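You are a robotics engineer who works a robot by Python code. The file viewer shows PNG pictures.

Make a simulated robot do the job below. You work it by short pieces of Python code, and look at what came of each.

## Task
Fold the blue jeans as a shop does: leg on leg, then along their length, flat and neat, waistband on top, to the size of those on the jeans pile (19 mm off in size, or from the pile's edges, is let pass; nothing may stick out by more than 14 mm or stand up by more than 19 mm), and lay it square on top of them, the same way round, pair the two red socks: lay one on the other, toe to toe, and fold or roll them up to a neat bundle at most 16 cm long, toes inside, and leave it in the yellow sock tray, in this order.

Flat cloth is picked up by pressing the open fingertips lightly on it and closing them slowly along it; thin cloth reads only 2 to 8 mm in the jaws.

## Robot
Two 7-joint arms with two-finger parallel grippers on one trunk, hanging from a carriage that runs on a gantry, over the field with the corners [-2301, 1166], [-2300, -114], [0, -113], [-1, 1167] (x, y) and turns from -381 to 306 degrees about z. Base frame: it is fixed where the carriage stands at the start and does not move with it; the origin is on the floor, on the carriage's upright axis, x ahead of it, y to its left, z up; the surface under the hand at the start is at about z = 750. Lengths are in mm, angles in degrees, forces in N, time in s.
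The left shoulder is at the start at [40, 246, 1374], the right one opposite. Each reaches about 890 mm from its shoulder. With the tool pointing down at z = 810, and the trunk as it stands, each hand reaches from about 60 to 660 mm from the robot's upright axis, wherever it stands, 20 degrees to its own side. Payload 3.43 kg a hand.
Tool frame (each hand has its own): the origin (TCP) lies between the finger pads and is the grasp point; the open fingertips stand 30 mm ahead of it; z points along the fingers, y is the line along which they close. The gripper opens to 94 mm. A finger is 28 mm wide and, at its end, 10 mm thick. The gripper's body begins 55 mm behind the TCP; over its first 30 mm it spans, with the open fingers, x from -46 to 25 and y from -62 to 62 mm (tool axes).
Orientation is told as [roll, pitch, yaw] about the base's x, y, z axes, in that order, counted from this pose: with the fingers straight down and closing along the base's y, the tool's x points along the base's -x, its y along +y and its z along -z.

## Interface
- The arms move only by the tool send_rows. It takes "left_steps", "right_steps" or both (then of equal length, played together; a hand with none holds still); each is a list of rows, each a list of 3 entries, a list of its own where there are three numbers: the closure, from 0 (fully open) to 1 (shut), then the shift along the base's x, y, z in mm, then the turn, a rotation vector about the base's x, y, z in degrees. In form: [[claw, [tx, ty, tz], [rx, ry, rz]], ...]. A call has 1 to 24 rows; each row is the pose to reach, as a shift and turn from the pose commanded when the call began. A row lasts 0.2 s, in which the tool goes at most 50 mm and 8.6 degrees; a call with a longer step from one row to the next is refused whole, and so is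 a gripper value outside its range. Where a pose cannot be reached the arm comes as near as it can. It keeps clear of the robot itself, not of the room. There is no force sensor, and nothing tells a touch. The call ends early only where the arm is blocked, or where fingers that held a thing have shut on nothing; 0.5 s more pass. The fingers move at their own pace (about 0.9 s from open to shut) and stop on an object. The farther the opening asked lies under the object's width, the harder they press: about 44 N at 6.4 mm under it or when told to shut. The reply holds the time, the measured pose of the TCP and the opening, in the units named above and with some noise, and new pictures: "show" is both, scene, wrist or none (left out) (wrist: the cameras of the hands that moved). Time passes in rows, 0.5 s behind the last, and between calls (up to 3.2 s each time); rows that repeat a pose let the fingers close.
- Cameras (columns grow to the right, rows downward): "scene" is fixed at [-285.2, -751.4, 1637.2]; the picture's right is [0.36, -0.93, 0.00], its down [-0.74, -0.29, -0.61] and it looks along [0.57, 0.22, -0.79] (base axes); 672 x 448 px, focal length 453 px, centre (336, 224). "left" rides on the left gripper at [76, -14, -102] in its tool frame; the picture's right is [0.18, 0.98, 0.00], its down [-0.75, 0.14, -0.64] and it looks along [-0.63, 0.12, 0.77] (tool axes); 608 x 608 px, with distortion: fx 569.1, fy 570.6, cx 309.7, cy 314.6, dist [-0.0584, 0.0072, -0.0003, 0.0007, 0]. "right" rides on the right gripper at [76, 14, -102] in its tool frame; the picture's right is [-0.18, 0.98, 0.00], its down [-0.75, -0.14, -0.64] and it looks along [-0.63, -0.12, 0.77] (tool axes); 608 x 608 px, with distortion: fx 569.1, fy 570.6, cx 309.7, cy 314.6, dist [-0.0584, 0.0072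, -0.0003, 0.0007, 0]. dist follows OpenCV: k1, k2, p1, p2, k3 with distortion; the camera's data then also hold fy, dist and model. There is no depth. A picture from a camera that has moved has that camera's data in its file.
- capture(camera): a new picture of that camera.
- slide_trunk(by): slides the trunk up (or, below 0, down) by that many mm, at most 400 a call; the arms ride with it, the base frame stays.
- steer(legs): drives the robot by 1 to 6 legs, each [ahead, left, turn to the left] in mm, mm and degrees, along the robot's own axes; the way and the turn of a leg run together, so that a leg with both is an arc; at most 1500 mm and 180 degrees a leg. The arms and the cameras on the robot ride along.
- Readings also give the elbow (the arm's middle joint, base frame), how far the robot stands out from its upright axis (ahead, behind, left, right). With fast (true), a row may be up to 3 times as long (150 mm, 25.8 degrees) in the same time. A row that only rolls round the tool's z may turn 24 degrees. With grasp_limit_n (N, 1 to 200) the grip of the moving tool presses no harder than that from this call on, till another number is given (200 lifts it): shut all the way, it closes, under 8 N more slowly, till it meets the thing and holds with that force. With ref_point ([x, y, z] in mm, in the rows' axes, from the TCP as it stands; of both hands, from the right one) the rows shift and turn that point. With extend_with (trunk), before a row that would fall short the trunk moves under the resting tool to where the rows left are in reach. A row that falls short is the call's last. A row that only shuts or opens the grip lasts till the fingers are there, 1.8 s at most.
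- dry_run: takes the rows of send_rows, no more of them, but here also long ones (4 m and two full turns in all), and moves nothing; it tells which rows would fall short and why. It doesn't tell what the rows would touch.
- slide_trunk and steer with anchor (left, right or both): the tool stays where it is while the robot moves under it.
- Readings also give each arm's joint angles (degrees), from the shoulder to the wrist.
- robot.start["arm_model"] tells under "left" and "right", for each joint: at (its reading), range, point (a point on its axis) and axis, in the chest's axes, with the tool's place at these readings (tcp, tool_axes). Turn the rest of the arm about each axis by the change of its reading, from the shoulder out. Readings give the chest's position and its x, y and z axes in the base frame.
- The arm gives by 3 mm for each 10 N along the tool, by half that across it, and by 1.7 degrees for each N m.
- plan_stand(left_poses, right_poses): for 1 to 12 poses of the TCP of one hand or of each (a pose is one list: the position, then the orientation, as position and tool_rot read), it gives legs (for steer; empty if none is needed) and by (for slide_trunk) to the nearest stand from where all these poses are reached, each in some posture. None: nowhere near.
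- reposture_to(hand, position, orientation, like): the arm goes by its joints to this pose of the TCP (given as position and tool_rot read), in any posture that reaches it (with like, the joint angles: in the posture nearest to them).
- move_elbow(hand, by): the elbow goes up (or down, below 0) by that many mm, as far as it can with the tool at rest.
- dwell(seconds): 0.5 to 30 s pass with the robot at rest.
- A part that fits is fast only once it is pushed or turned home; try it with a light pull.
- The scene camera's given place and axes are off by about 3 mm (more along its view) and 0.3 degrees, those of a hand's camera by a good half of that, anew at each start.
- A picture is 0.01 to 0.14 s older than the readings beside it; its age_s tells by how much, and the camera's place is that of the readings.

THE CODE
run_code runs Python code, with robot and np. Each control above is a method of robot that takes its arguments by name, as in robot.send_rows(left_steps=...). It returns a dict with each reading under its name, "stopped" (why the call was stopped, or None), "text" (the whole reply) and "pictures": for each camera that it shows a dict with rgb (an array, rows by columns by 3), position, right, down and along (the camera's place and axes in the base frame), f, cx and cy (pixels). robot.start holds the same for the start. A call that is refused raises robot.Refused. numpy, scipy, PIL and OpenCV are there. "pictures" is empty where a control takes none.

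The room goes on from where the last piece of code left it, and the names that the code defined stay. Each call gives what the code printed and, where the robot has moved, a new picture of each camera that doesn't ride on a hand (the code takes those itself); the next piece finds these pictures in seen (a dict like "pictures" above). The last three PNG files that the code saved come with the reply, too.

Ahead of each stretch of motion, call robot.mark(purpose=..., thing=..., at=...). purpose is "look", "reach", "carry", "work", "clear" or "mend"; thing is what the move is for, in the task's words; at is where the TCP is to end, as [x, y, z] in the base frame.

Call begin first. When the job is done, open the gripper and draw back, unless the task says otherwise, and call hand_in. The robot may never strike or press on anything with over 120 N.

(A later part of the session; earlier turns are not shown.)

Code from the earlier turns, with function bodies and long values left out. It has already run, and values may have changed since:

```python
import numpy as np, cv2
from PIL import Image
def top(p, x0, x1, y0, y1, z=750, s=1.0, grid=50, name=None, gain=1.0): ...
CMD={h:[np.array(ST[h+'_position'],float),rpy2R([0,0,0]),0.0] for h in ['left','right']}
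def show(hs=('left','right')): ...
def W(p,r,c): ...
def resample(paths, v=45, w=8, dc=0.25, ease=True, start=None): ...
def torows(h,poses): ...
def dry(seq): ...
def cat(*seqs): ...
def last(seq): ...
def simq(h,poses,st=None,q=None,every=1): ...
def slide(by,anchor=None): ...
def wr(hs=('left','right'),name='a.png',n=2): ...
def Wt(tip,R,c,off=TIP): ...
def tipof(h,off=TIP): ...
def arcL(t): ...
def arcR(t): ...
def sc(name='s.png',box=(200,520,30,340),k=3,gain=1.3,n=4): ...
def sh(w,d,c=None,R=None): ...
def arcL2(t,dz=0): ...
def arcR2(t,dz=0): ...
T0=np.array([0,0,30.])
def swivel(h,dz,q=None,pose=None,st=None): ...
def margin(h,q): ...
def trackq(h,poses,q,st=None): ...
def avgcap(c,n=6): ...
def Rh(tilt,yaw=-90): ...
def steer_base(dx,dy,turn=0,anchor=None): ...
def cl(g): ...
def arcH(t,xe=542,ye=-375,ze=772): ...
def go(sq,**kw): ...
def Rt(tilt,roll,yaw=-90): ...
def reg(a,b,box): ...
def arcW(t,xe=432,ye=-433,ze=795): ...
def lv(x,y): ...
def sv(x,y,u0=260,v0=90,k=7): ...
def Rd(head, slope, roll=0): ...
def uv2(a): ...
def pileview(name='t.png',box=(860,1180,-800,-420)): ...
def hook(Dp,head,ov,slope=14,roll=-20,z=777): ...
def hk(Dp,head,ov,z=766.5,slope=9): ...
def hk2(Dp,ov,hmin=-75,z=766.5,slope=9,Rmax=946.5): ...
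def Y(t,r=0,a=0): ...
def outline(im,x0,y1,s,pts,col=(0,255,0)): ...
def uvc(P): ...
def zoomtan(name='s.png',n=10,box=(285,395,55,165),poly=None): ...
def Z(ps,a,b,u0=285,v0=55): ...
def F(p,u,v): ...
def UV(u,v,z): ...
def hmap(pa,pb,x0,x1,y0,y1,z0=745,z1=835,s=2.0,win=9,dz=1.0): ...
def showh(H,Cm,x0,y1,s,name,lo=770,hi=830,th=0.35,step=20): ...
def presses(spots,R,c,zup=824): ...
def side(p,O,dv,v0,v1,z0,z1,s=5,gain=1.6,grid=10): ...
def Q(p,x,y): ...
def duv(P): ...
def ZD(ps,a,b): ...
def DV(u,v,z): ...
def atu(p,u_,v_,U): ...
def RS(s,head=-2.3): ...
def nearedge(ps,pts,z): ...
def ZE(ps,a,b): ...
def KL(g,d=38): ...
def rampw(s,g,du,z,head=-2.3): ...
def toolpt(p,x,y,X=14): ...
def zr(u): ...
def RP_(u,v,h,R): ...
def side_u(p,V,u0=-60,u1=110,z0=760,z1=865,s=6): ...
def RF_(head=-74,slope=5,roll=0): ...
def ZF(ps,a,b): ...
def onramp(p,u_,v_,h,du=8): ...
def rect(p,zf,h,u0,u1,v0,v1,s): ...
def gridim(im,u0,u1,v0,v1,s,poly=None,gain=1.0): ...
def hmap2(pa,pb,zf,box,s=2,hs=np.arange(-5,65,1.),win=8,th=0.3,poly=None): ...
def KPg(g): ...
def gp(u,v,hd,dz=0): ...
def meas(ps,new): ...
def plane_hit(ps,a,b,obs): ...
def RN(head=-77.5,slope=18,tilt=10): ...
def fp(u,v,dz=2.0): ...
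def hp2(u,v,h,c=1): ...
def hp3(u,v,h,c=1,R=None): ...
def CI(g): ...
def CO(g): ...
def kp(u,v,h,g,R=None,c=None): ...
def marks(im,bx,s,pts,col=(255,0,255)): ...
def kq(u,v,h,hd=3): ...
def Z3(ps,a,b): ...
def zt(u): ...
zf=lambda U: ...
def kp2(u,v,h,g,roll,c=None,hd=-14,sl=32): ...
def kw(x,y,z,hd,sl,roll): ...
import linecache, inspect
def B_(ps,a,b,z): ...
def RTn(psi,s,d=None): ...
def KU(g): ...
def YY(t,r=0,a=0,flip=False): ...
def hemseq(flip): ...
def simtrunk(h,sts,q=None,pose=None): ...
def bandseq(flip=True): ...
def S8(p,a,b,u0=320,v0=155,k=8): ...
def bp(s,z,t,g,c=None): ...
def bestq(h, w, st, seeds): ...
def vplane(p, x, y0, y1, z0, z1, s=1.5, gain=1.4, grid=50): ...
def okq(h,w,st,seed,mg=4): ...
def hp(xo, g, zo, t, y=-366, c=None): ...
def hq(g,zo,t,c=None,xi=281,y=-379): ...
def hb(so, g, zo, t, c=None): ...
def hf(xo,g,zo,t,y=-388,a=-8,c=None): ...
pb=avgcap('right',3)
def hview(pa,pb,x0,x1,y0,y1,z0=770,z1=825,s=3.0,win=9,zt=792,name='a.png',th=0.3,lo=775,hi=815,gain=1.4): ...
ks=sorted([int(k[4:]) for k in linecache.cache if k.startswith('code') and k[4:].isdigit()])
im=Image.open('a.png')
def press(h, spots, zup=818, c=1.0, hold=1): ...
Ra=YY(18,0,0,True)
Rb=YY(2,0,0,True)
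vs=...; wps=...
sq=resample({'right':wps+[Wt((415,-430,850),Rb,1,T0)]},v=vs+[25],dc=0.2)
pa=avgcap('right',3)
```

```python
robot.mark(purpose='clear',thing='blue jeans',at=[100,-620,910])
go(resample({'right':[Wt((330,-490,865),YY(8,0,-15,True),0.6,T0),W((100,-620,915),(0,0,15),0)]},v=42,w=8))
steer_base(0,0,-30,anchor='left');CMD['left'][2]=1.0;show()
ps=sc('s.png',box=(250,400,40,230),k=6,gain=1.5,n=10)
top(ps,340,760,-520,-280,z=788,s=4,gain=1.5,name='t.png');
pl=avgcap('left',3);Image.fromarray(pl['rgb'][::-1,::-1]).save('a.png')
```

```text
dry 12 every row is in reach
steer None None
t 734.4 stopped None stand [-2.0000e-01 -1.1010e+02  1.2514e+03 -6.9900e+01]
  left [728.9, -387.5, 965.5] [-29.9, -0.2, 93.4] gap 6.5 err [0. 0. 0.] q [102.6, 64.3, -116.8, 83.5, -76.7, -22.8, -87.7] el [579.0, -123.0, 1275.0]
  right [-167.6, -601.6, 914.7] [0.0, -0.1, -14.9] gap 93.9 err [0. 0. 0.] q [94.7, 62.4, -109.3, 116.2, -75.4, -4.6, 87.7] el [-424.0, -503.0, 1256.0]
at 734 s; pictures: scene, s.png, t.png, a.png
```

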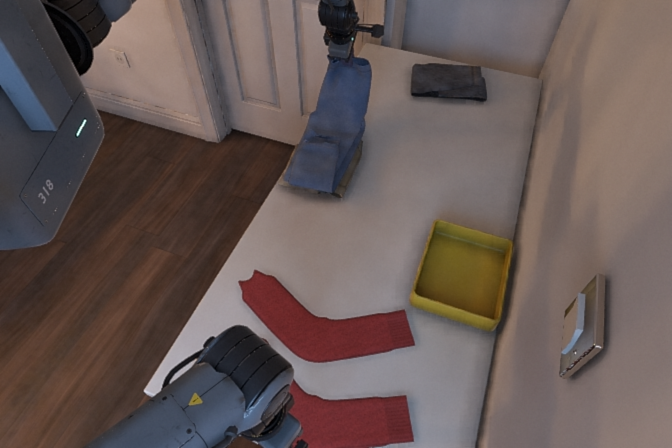

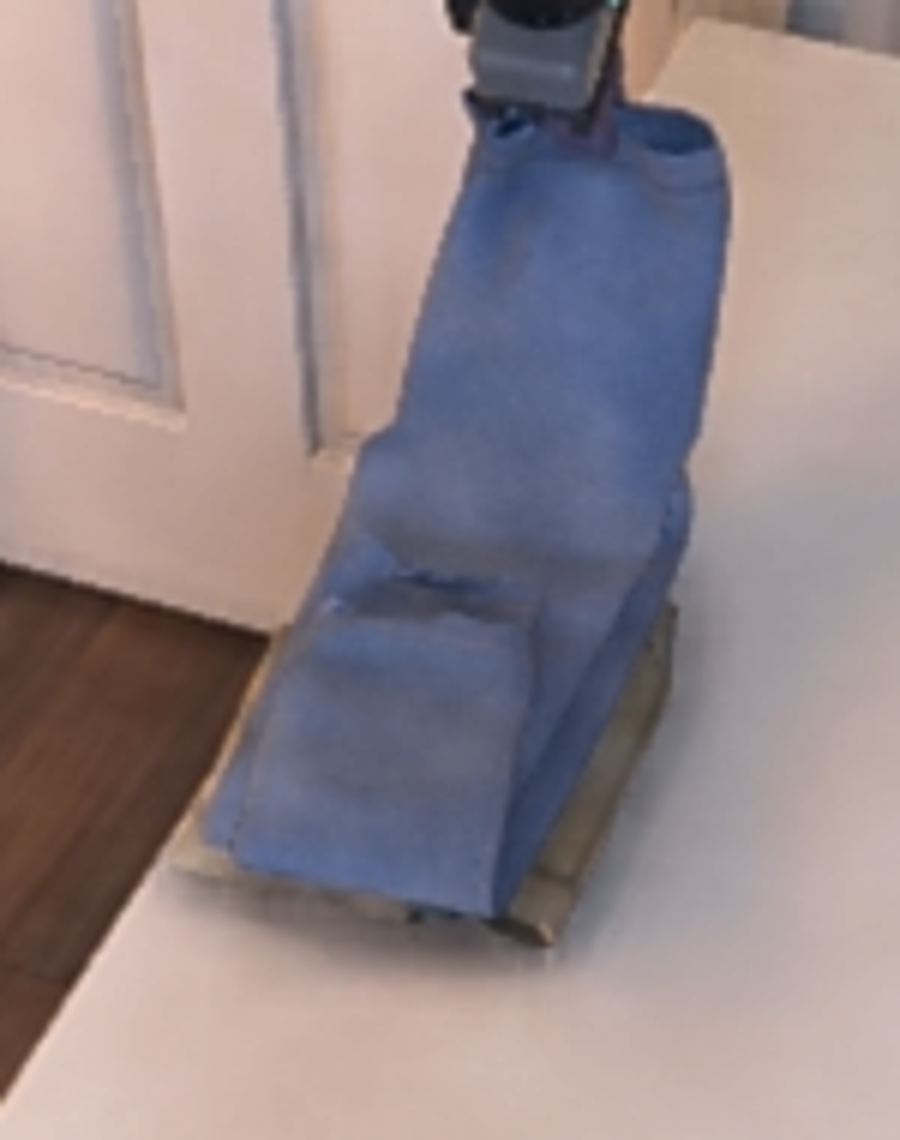

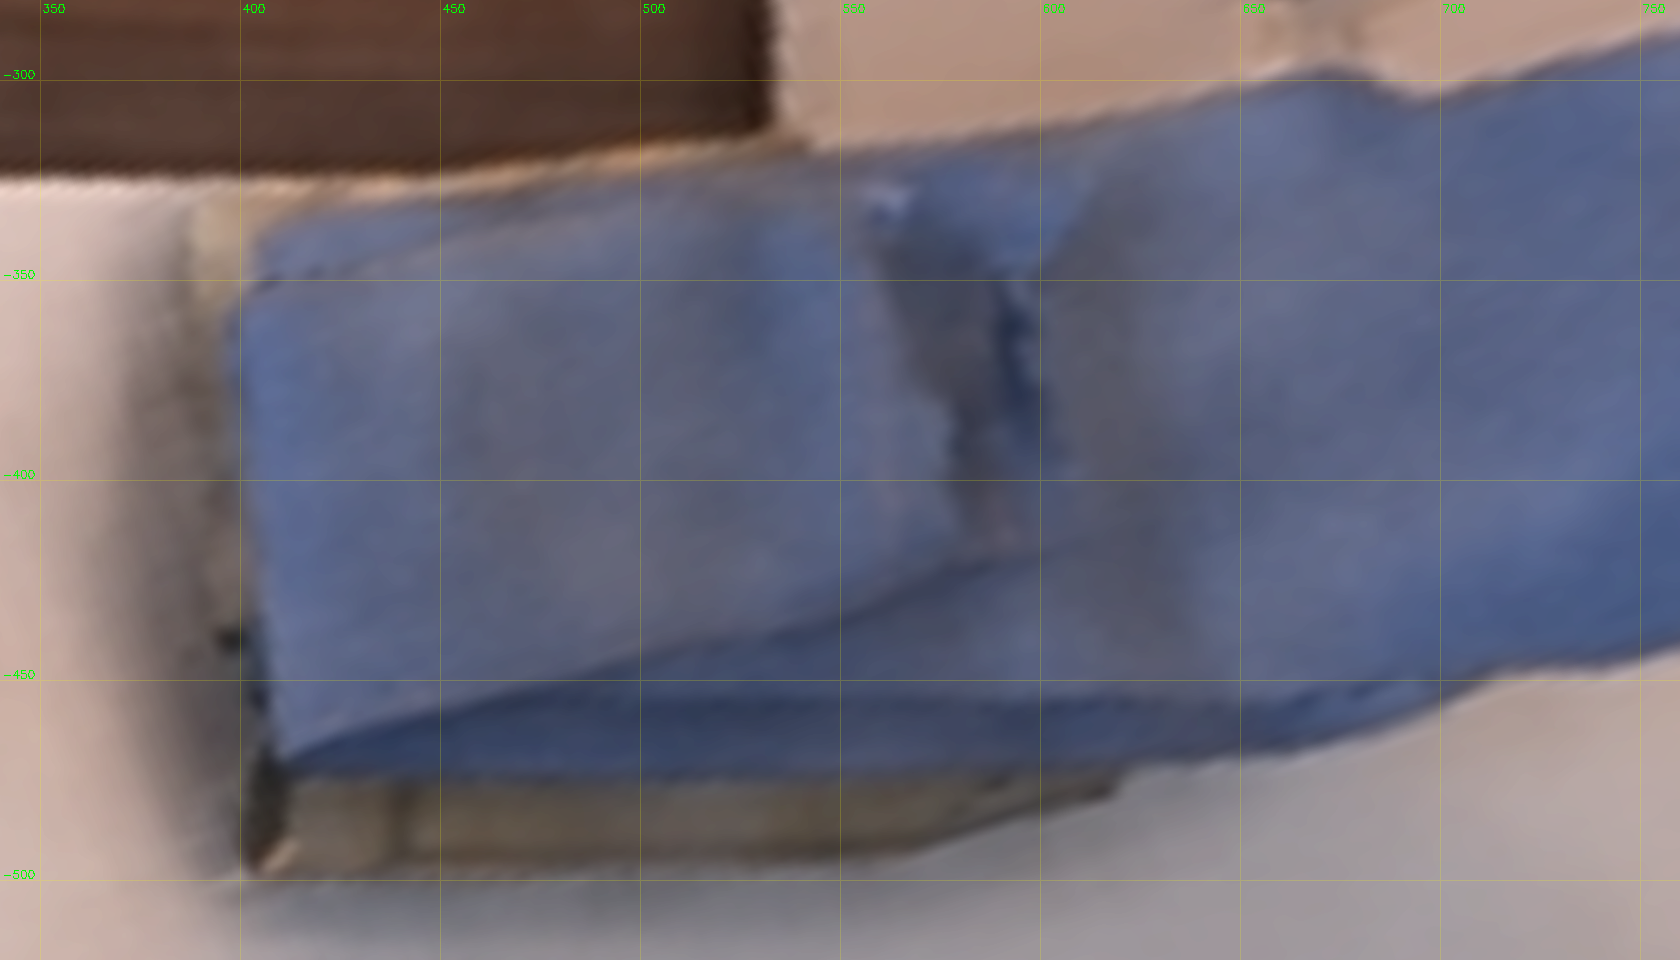

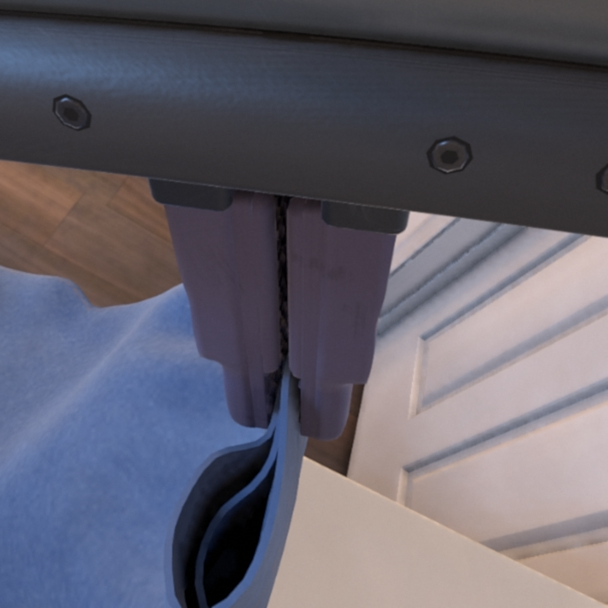

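```python
robot.mark(purpose='work',thing='blue jeans: waist folded over',at=[416,-419,825])
arc=[Wt((690,-400,965),YY(25,0,2,True),1,T0),Wt((620,-412,975),YY(25,0,0,True),1,T0),Wt((548,-418,945),YY(32,0,0,True),1,T0),Wt((492,-419,888),YY(44,0,0,True),1,T0),Wt((462,-419,835),YY(52,0,0,True),1,T0)]
sq=resample({'left':arc},v=20,w=6);simq('left',sq['left'],every=4);go(sq);show(['left'])
ps=sc('s.png',box=(250,400,80,230),k=7,gain=1.5,n=10)
top(ps,340,760,-530,-280,z=795,s=4,gain=1.5,name='t.png');
pl=avgcap('left',3);Image.fromarray(pl['rgb'][::-1,::-1]).resize((900,900),Image.BICUBIC).save('a.png')
```

```text
left 0 [ 721. -390.  970.] 0.0 0.0 [ 103.   64. -116.   85.  -78.  -22.  -87.] [ 579. -123. 1277.]
left 4 [ 651. -405.  996.] 0.0 0.0 [ 112.   61. -122.   95.  -82.  -15.  -77.] [ 573. -134. 1306.]
left 8 [ 578. -414.  990.] 0.0 0.0 [ 116.   53. -130.  106.  -82.  -15.  -60.] [ 557. -171. 1331.]
left 12 [ 513. -418.  952.] 0.0 0.0 [ 112.   38. -136.  112.  -82.  -18.  -38.] [ 515. -252. 1336.]
left 16 [ 463. -419.  895.] 0.0 0.0 [ 104.   16. -144.  109.  -82.  -18.  -17.] [ 426. -346. 1306.]
left 18 [ 443. -419.  862.] 2.8 3.4 [  98.   10. -145.  104.  -82.  -18.  -13.] [ 400. -365. 1274.]
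left 19 [ 438. -419.  853.] 3.6 4.5 [  97.    9. -145.  103.  -82.  -19.  -13.] [ 395. -368. 1266.]
dry 20 every row is in reach
t 739.0 stopped None stand [   0.  -110.  1252.5  -69.9]
  left [438.8, -421.5, 853.4] [-50.8, -0.1, 90.2] gap 6.5 err [ 0.4 -2.5 -0.1] q [96.0, 5.6, -147.1, 101.2, -83.2, -17.1, -9.9] el [377.0, -377.0, 1262.0]
at 739 s; pictures: scene, s.png, t.png, a.png
```

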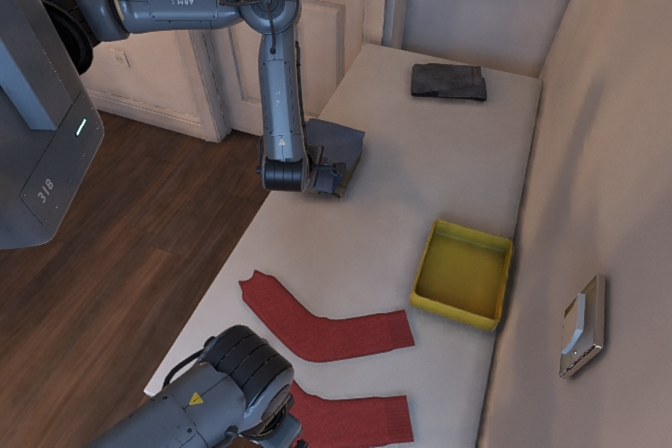

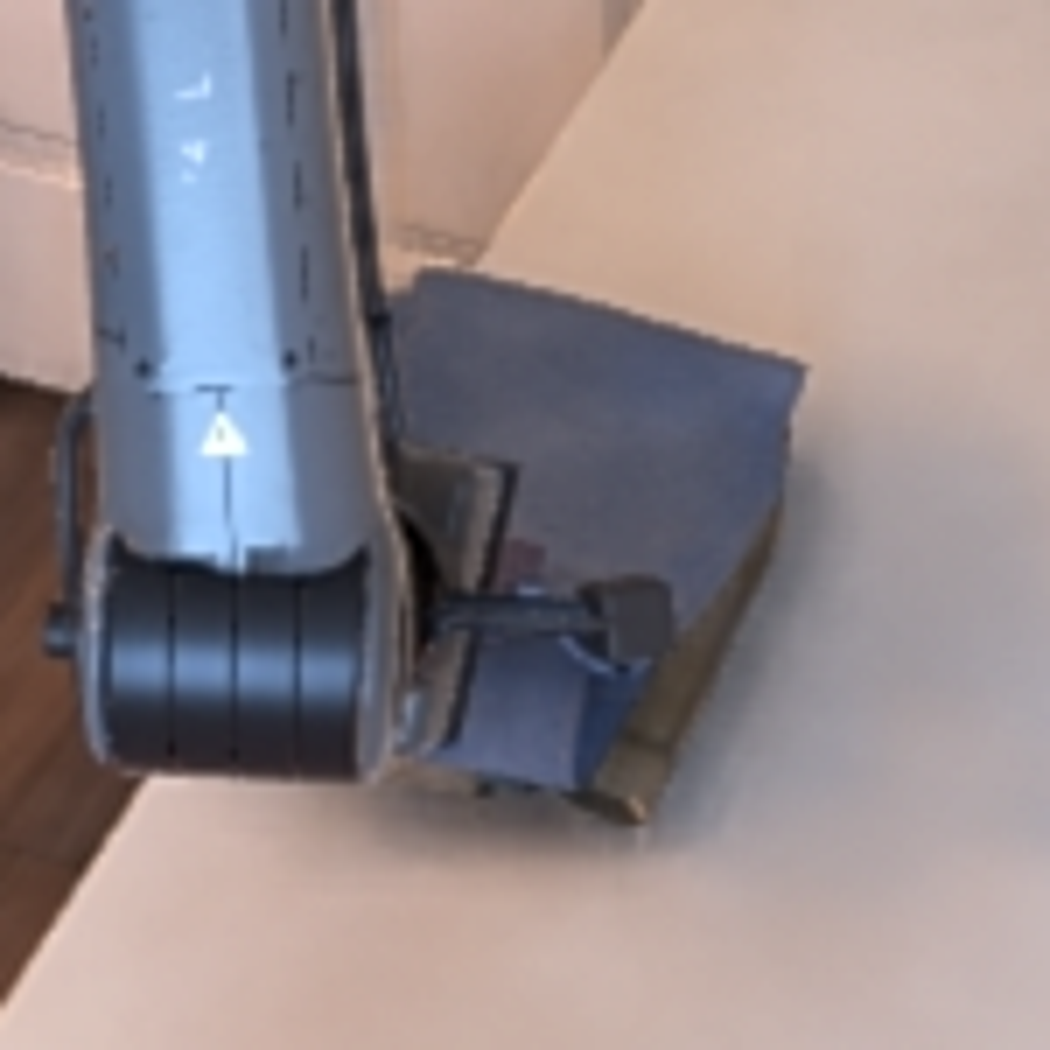

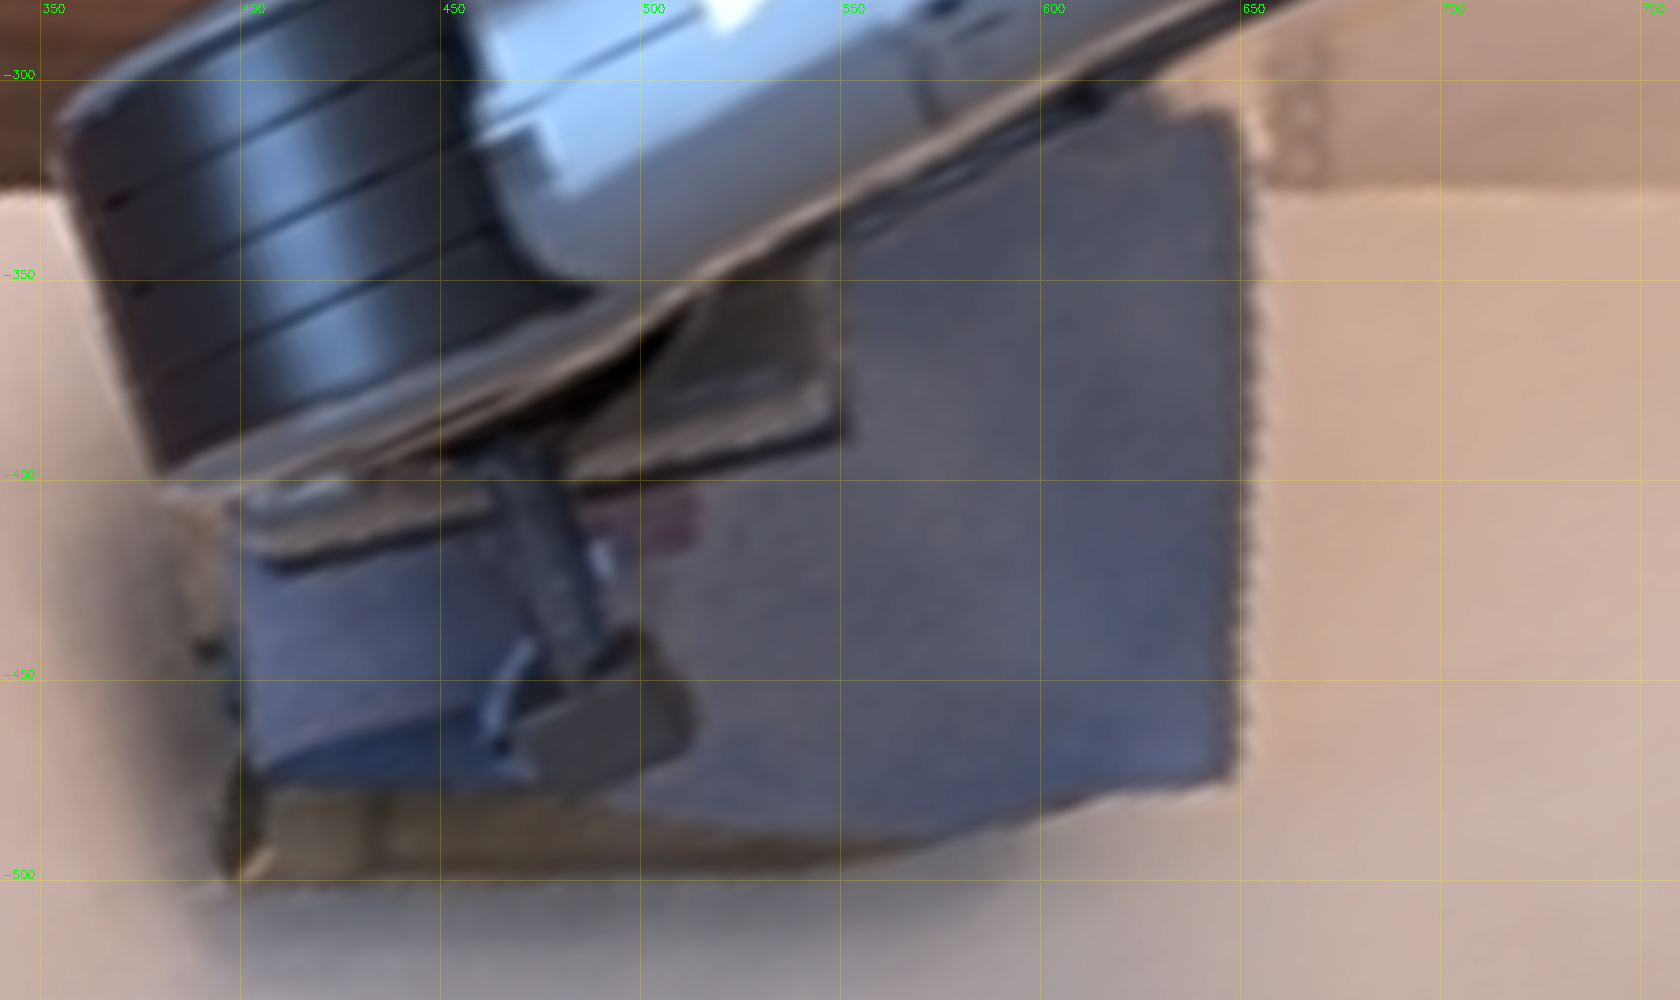

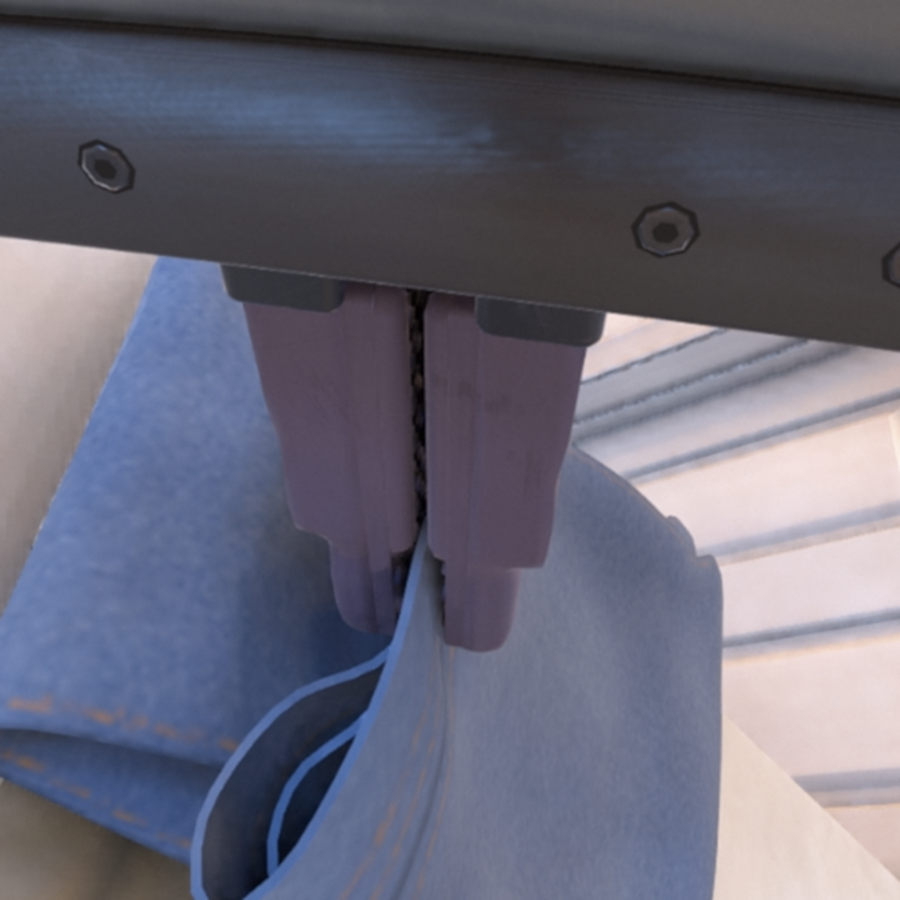

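```python
def lf(x,g,z,t,y=-420,c=None):
    # lower pad tip at x,z
    r=np.radians(t);return Wt((x+g/2*np.cos(r),y,z+g/2*np.sin(r)),YY(t,0,0,True),cl(g) if c is None else c,T0)
s1=resample({'left':[lf(446,6.5,818,47,c=1.0),lf(437,6.5,803,44,c=1.0)]},v=8,w=4)
s2=resample({'left':[lf(437,20,803,44),lf(437,44,803,42)]},dc=0.1,ease=False,start=last(s1))
o=dry(cat(s1,s2))
if 'every row' in o['text']:
    go(s1);robot.mark(purpose='clear',thing='blue jeans',at=[385,-420,870]);go(s2,grasp_limit_n=200);show(['left'])
    pl=avgcap('left',3);Image.fromarray(pl['rgb'][::-1,::-1]).resize((900,900),Image.BICUBIC).save('a.png')
    ps=sc('s.png',box=(250,400,80,230),k=7,gain=1.5,n=6)
```

```text
dry 11 every row is in reach
dry 6 every row is in reach
dry 5 every row is in reach
t 742.0 stopped None stand [   0.  -110.1 1252.5  -69.9]
  left [433.5, -420.5, 840.2] [-42.1, -0.2, 90.1] gap 43.7 err [ 0.2 -0.5  0.2] q [97.5, 11.3, -145.2, 103.3, -76.4, -18.0, -15.7] el [406.0, -362.0, 1271.0]
at 742 s; pictures: scene, a.png, s.png
```

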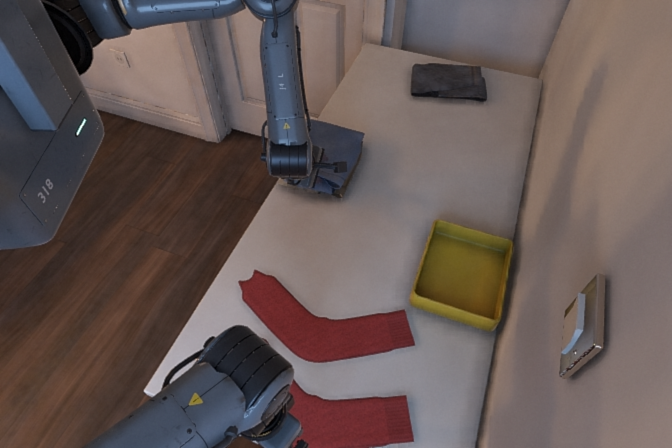

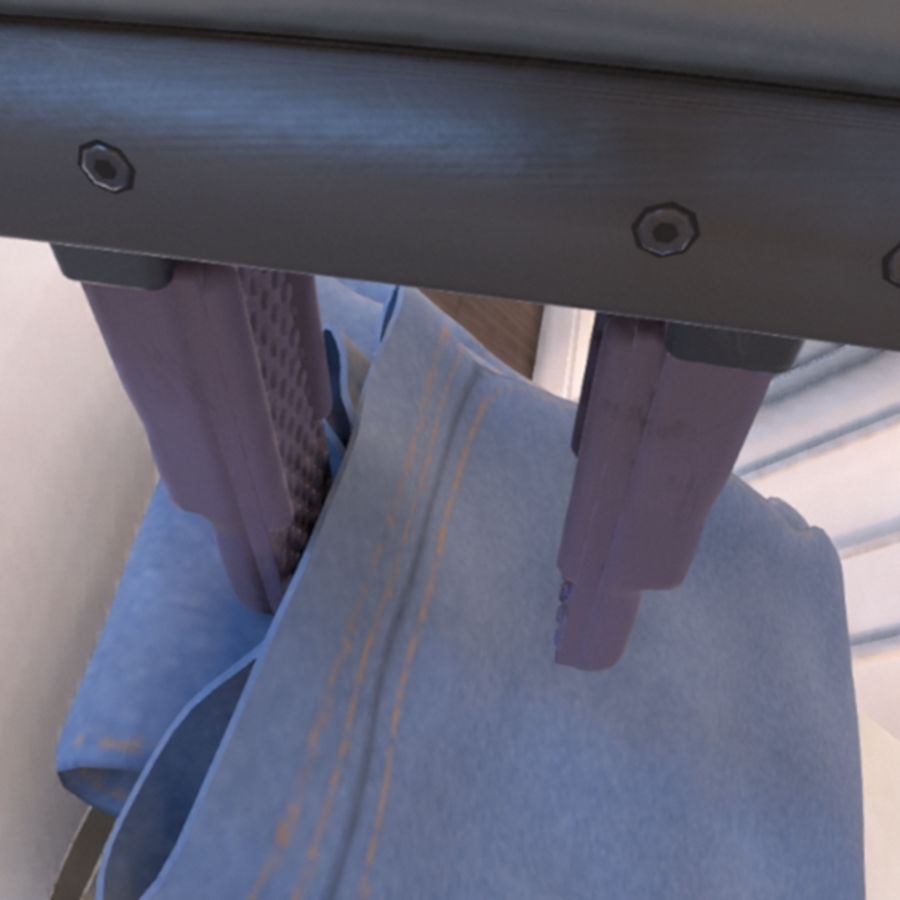

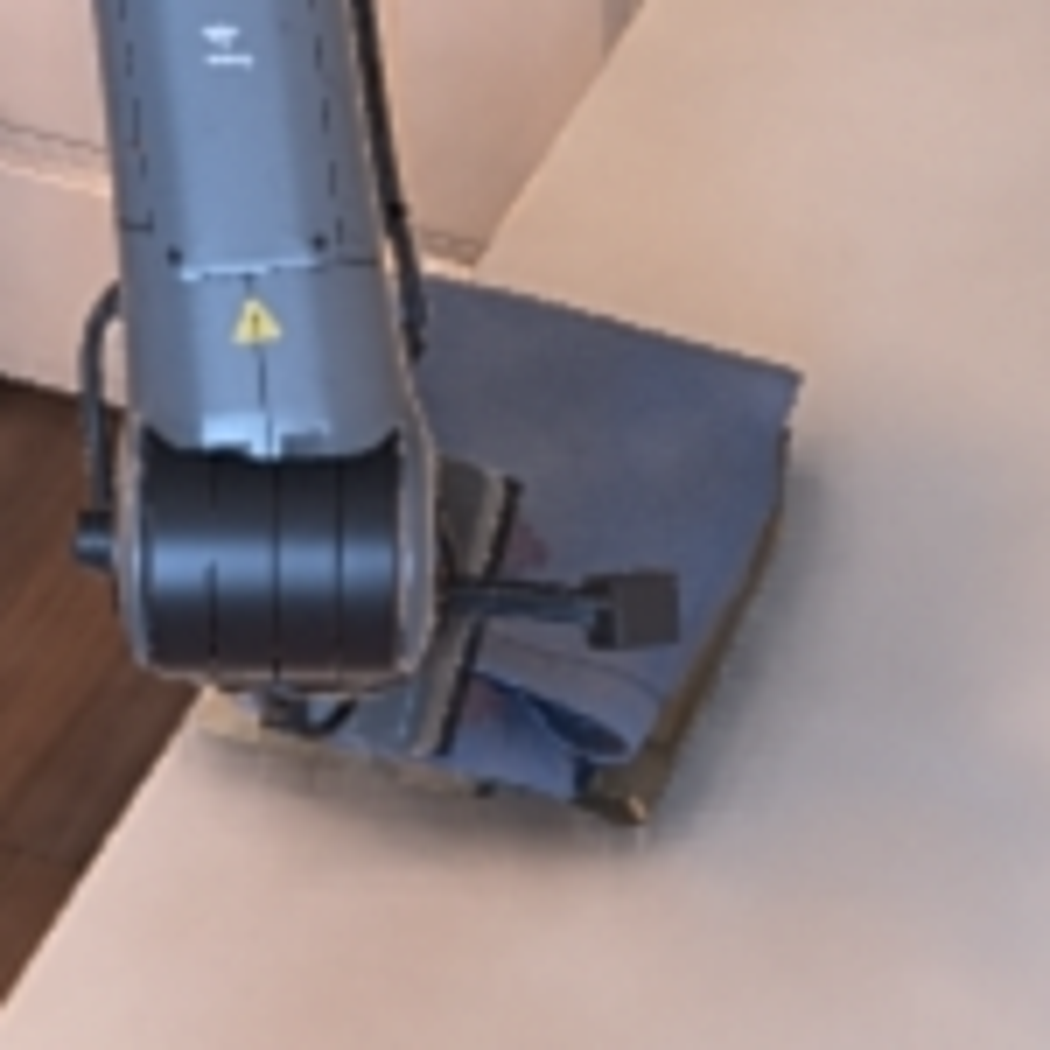

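```python
s1=resample({'left':[lf(420,44,803.5,40),lf(402,44,806,38),Wt((430,-450,870),YY(15,0,0,True),0.2,T0),Wt((490,-465,915),YY(5,0,0,True),0,T0)]},v=[8,10,30,30],w=7)
go(s1);pa=avgcap('left',4)
go(resample({'left':[Wt((560,-465,915),YY(0,0,0,True),0,T0)]},v=25));pb=avgcap('left',4);show(['left'])
Image.fromarray(np.clip(np.hstack([p['rgb'][::-1,::-1] for p in (pa,pb)])*1.2,0,255).astype(np.uint8)).resize((1824,912),Image.BICUBIC).save('a.png')
ps=sc('s.png',box=(250,400,80,230),k=7,gain=1.5,n=10)
H,Cm=hview(pa,pb,385,675,-510,-285,z0=765,z1=835,s=1.6,win=6,zt=798,name='h.png',lo=775,hi=825)
```

```text
dry 11 every row is in reach
dry 4 every row is in reach
t 745.8 stopped None stand [   0.  -110.1 1252.2  -69.9]
  left [560.2, -464.6, 945.5] [-0.3, 0.1, 90.1] gap 93.6 err [0.2 0.4 0.5] q [108.6, 50.7, -127.4, 86.5, -67.8, 12.6, -75.4] el [555.0, -192.0, 1309.0]
at 746 s; pictures: scene, a.png, s.png, h.png
```

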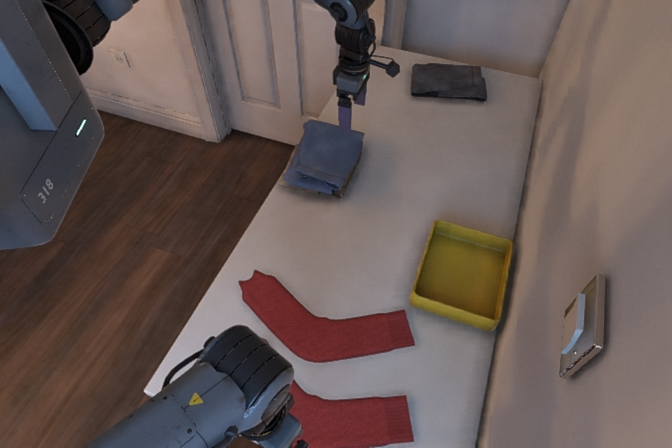

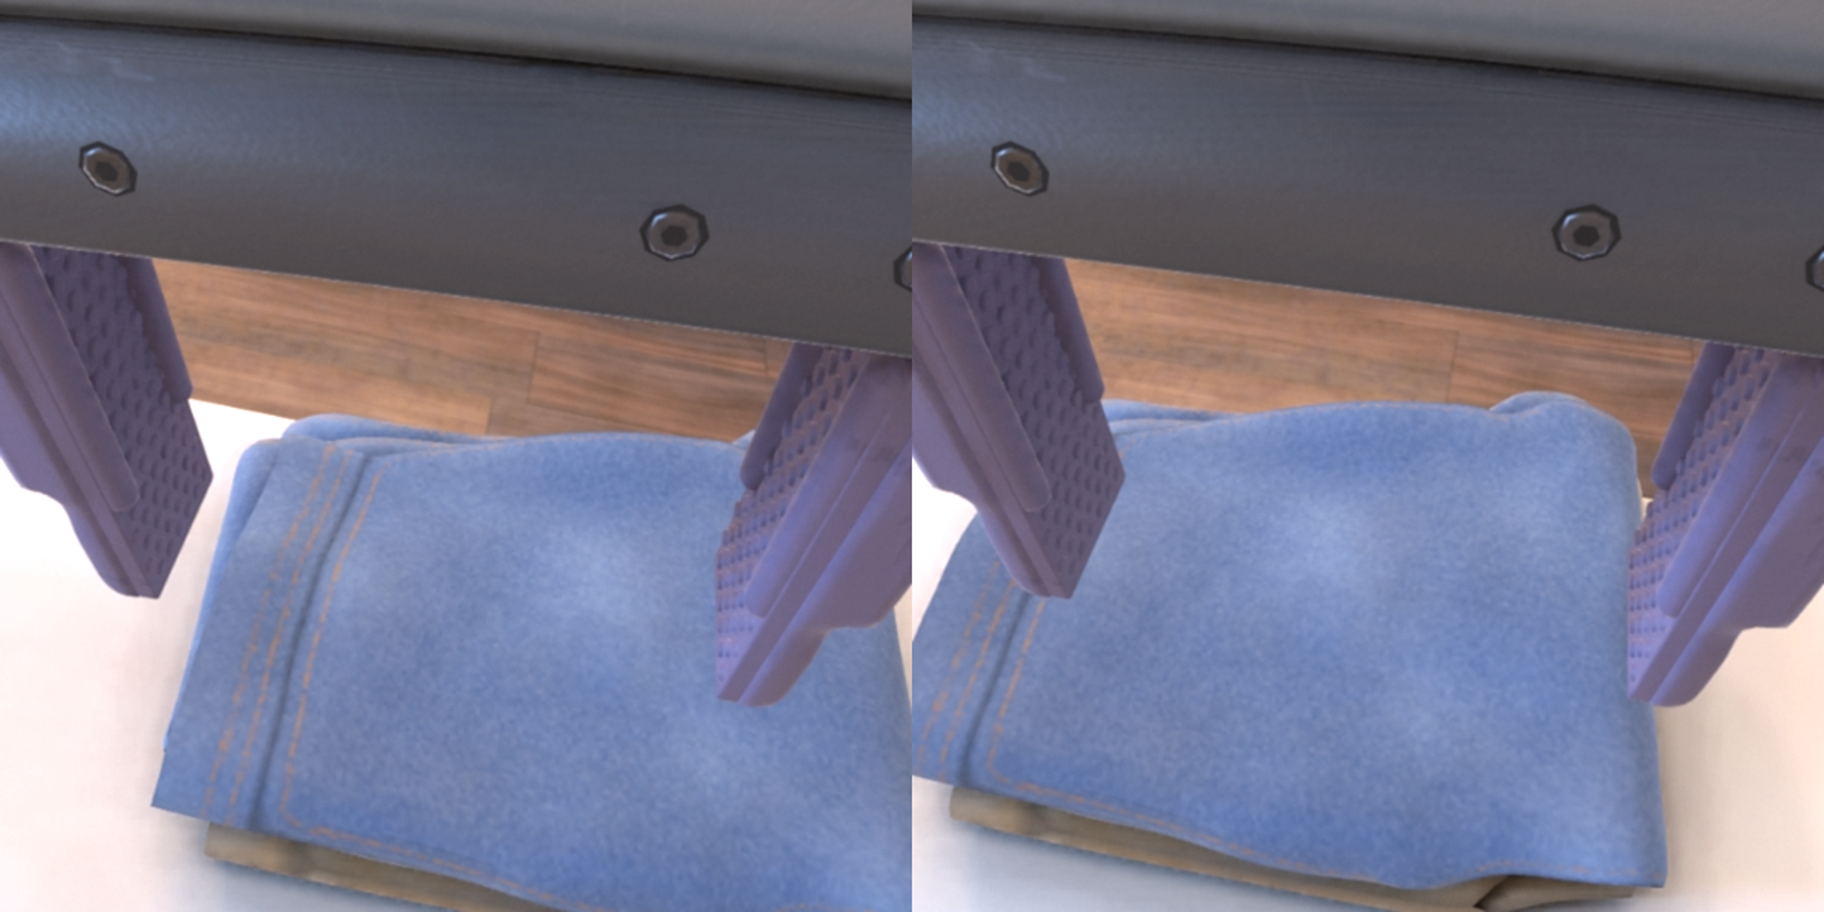

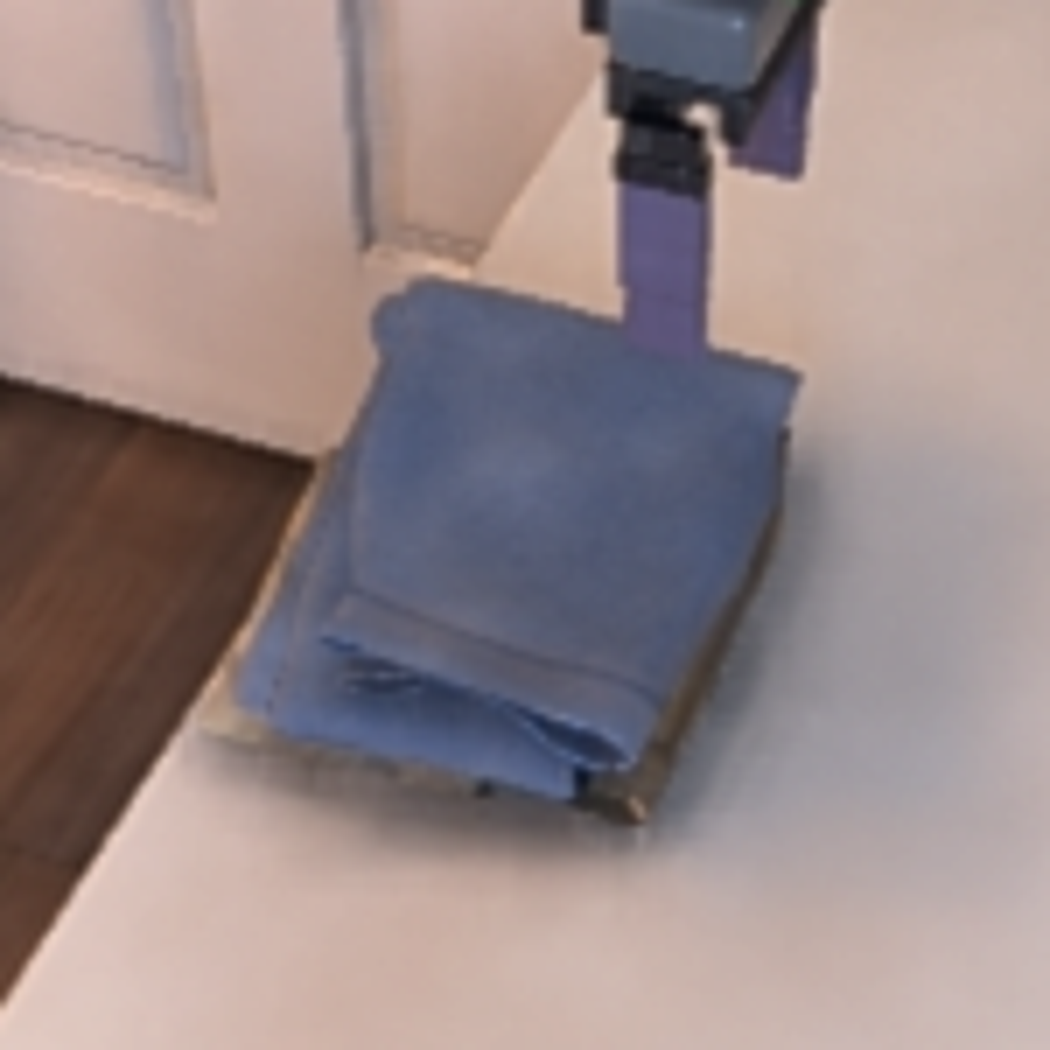

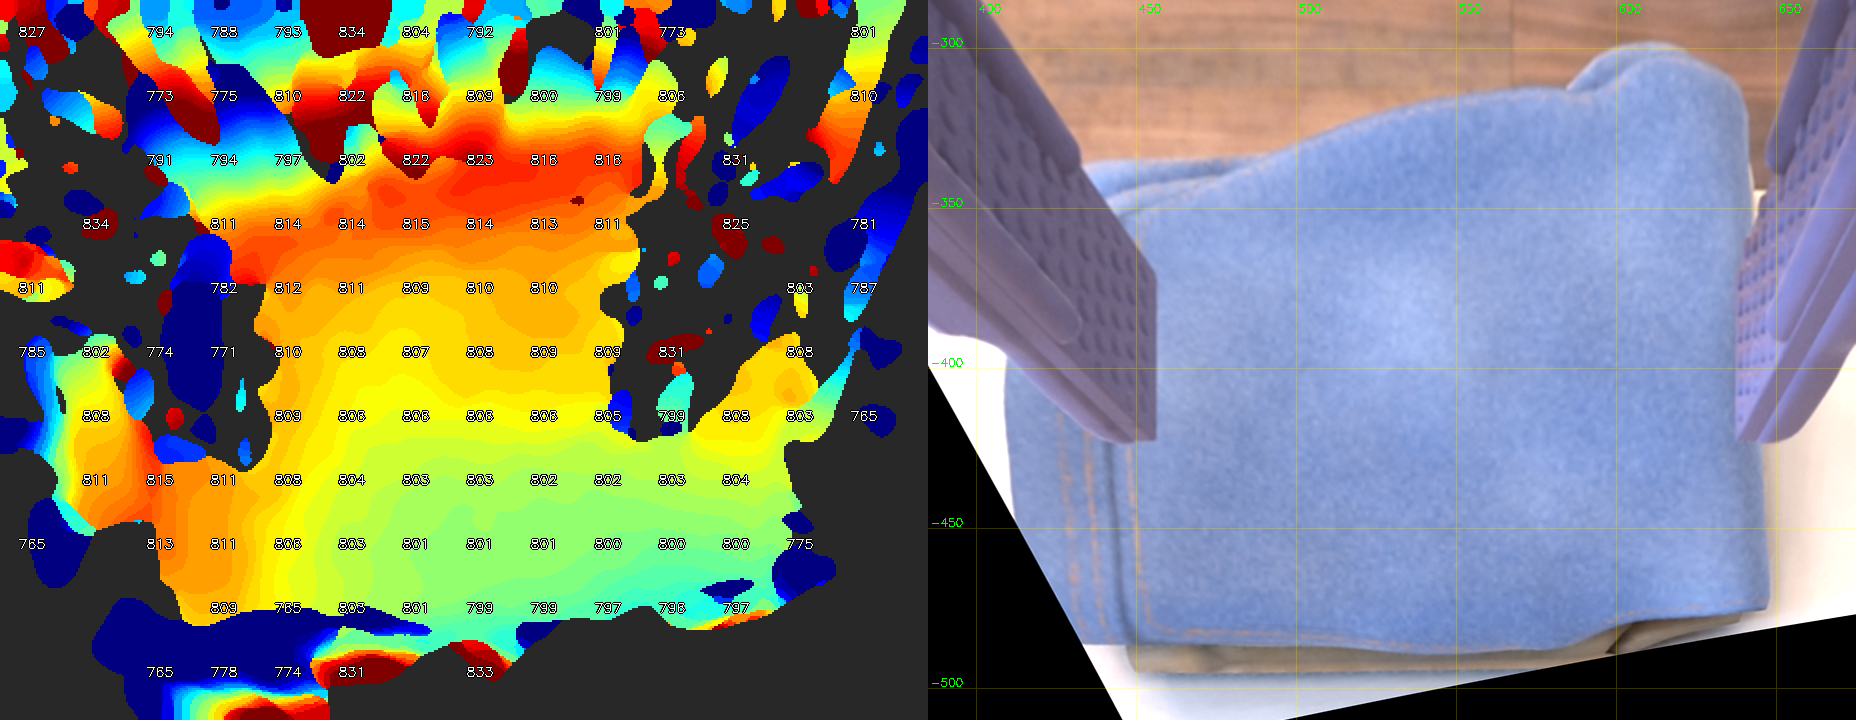

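```python
robot.mark(purpose='work',thing='blue jeans: press the folds flat',at=[432,-474,810])
R0=YY(0,0,0,True);R1=YY(2,0,0,True)
w1,v1=press('left',[(635,-458,780,R1),(634,-427,780,R1),(633,-396,780,R1),(632,-365,780,R1),(630,-334,780,R1)],zup=824)
g=cl(20)
w2,v2=press('left',[(600,-328,782,R0),(545,-335,785,R0),(490,-348,785,R0),(436,-362,785,R0),(430,-398,785,R0),(430,-434,785,R0),(432,-473,779,R0)],zup=828,c=g)
sq=resample({'left':[Wt((635,-458,835),R1,1,T0)]+w1+w2},v=[35]+v1+v2,dc=0.2)
print(len(sq['left']));go(sq,grasp_limit_n=200);show(['left'])
go(resample({'left':[Wt((455,-470,870),R0,0.3,T0),Wt((485,-465,915),R0,0,T0)]},v=30));pa=avgcap('left',4)
go(resample({'left':[Wt((545,-465,915),R0,0,T0)]},v=25));pb=avgcap('left',4)
ps=sc('s.png',box=(250,400,80,230),k=7,gain=1.5,n=10)
H,Cm=hview(pa,pb,385,675,-510,-285,z0=765,z1=835,s=1.6,win=6,zt=798,name='h.png',lo=775,hi=825)
```

```text
90
dry 90 every row is in reach
t 765.7 stopped None stand [-1.000e-01 -1.101e+02  1.253e+03 -6.990e+01]
  left [432.6, -472.9, 854.2] [0.1, -0.1, 89.9] gap 20.1 err [0.6 0.1 0.2] q [90.6, 43.9, -115.3, 94.1, -65.2, -1.2, -60.3] el [537.0, -237.0, 1242.0]
dry 5 every row is in reach
dry 4 every row is in reach
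at 768 s; pictures: scene, s.png, h.png
```

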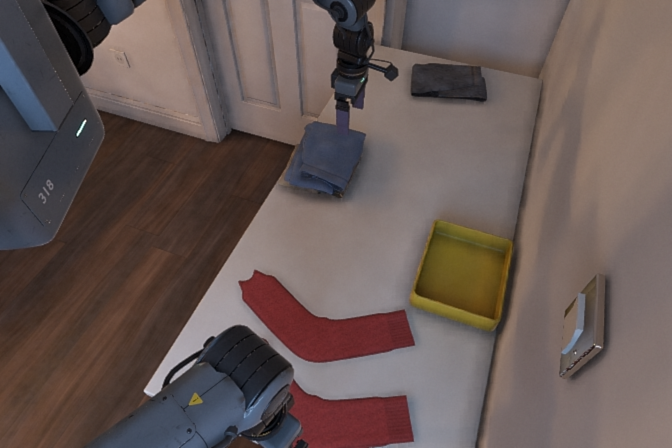

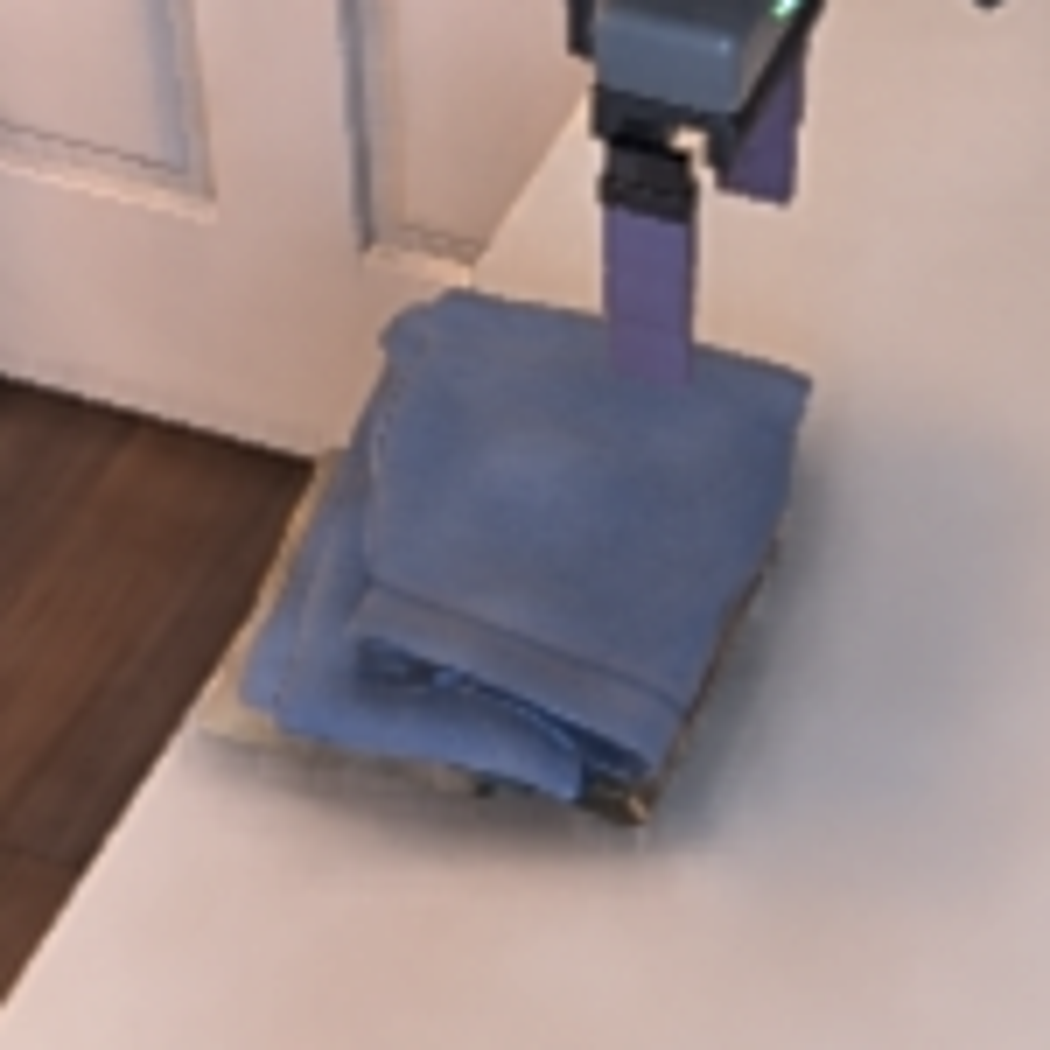

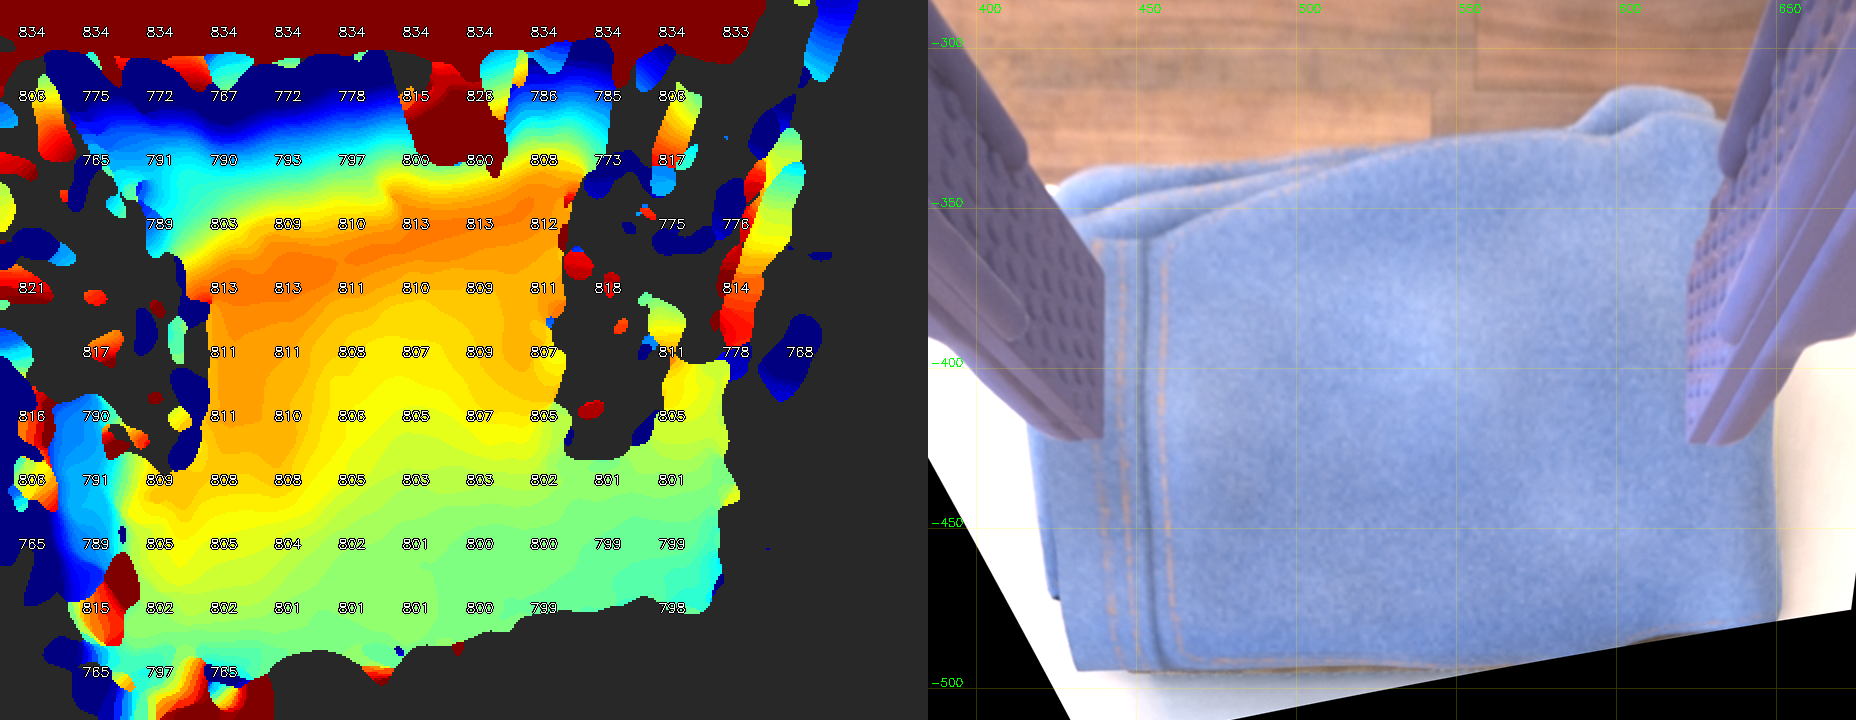

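```python
robot.mark(purpose='look',thing='blue jeans: length of the bundle',at=[668,-440,905])
go(resample({'left':[Wt((668,-445,885),R0,0,T0)]},v=30));pw=avgcap('left',4)
go(resample({'left':[Wt((424,-445,885),R0,0,T0)]},v=40));pk=avgcap('left',4);show(['left'])
print(pw['position'],pk['position'])
Image.fromarray(np.hstack([top(pk,370,470,-500,-290,z=780,s=6,gain=1.1,grid=10),top(pw,600,700,-500,-290,z=785,s=6,gain=1.1,grid=10)])).save('t.png')
```

```text
dry 6 every row is in reach
dry 8 every row is in reach
t 772.2 stopped None stand [  -0.  -110.  1250.7  -69.9]
  left [424.4, -444.8, 915.3] [-0.1, 0.0, 89.9] gap 93.9 err [0.4 0.2 0.3] q [97.6, 49.8, -113.0, 105.9, -72.2, 0.0, -55.1] el [553.0, -206.0, 1270.0]
[ 682.5 -521.2 1016.7] [ 438.6 -521.2 1017. ]
at 772 s; pictures: scene, t.png
```

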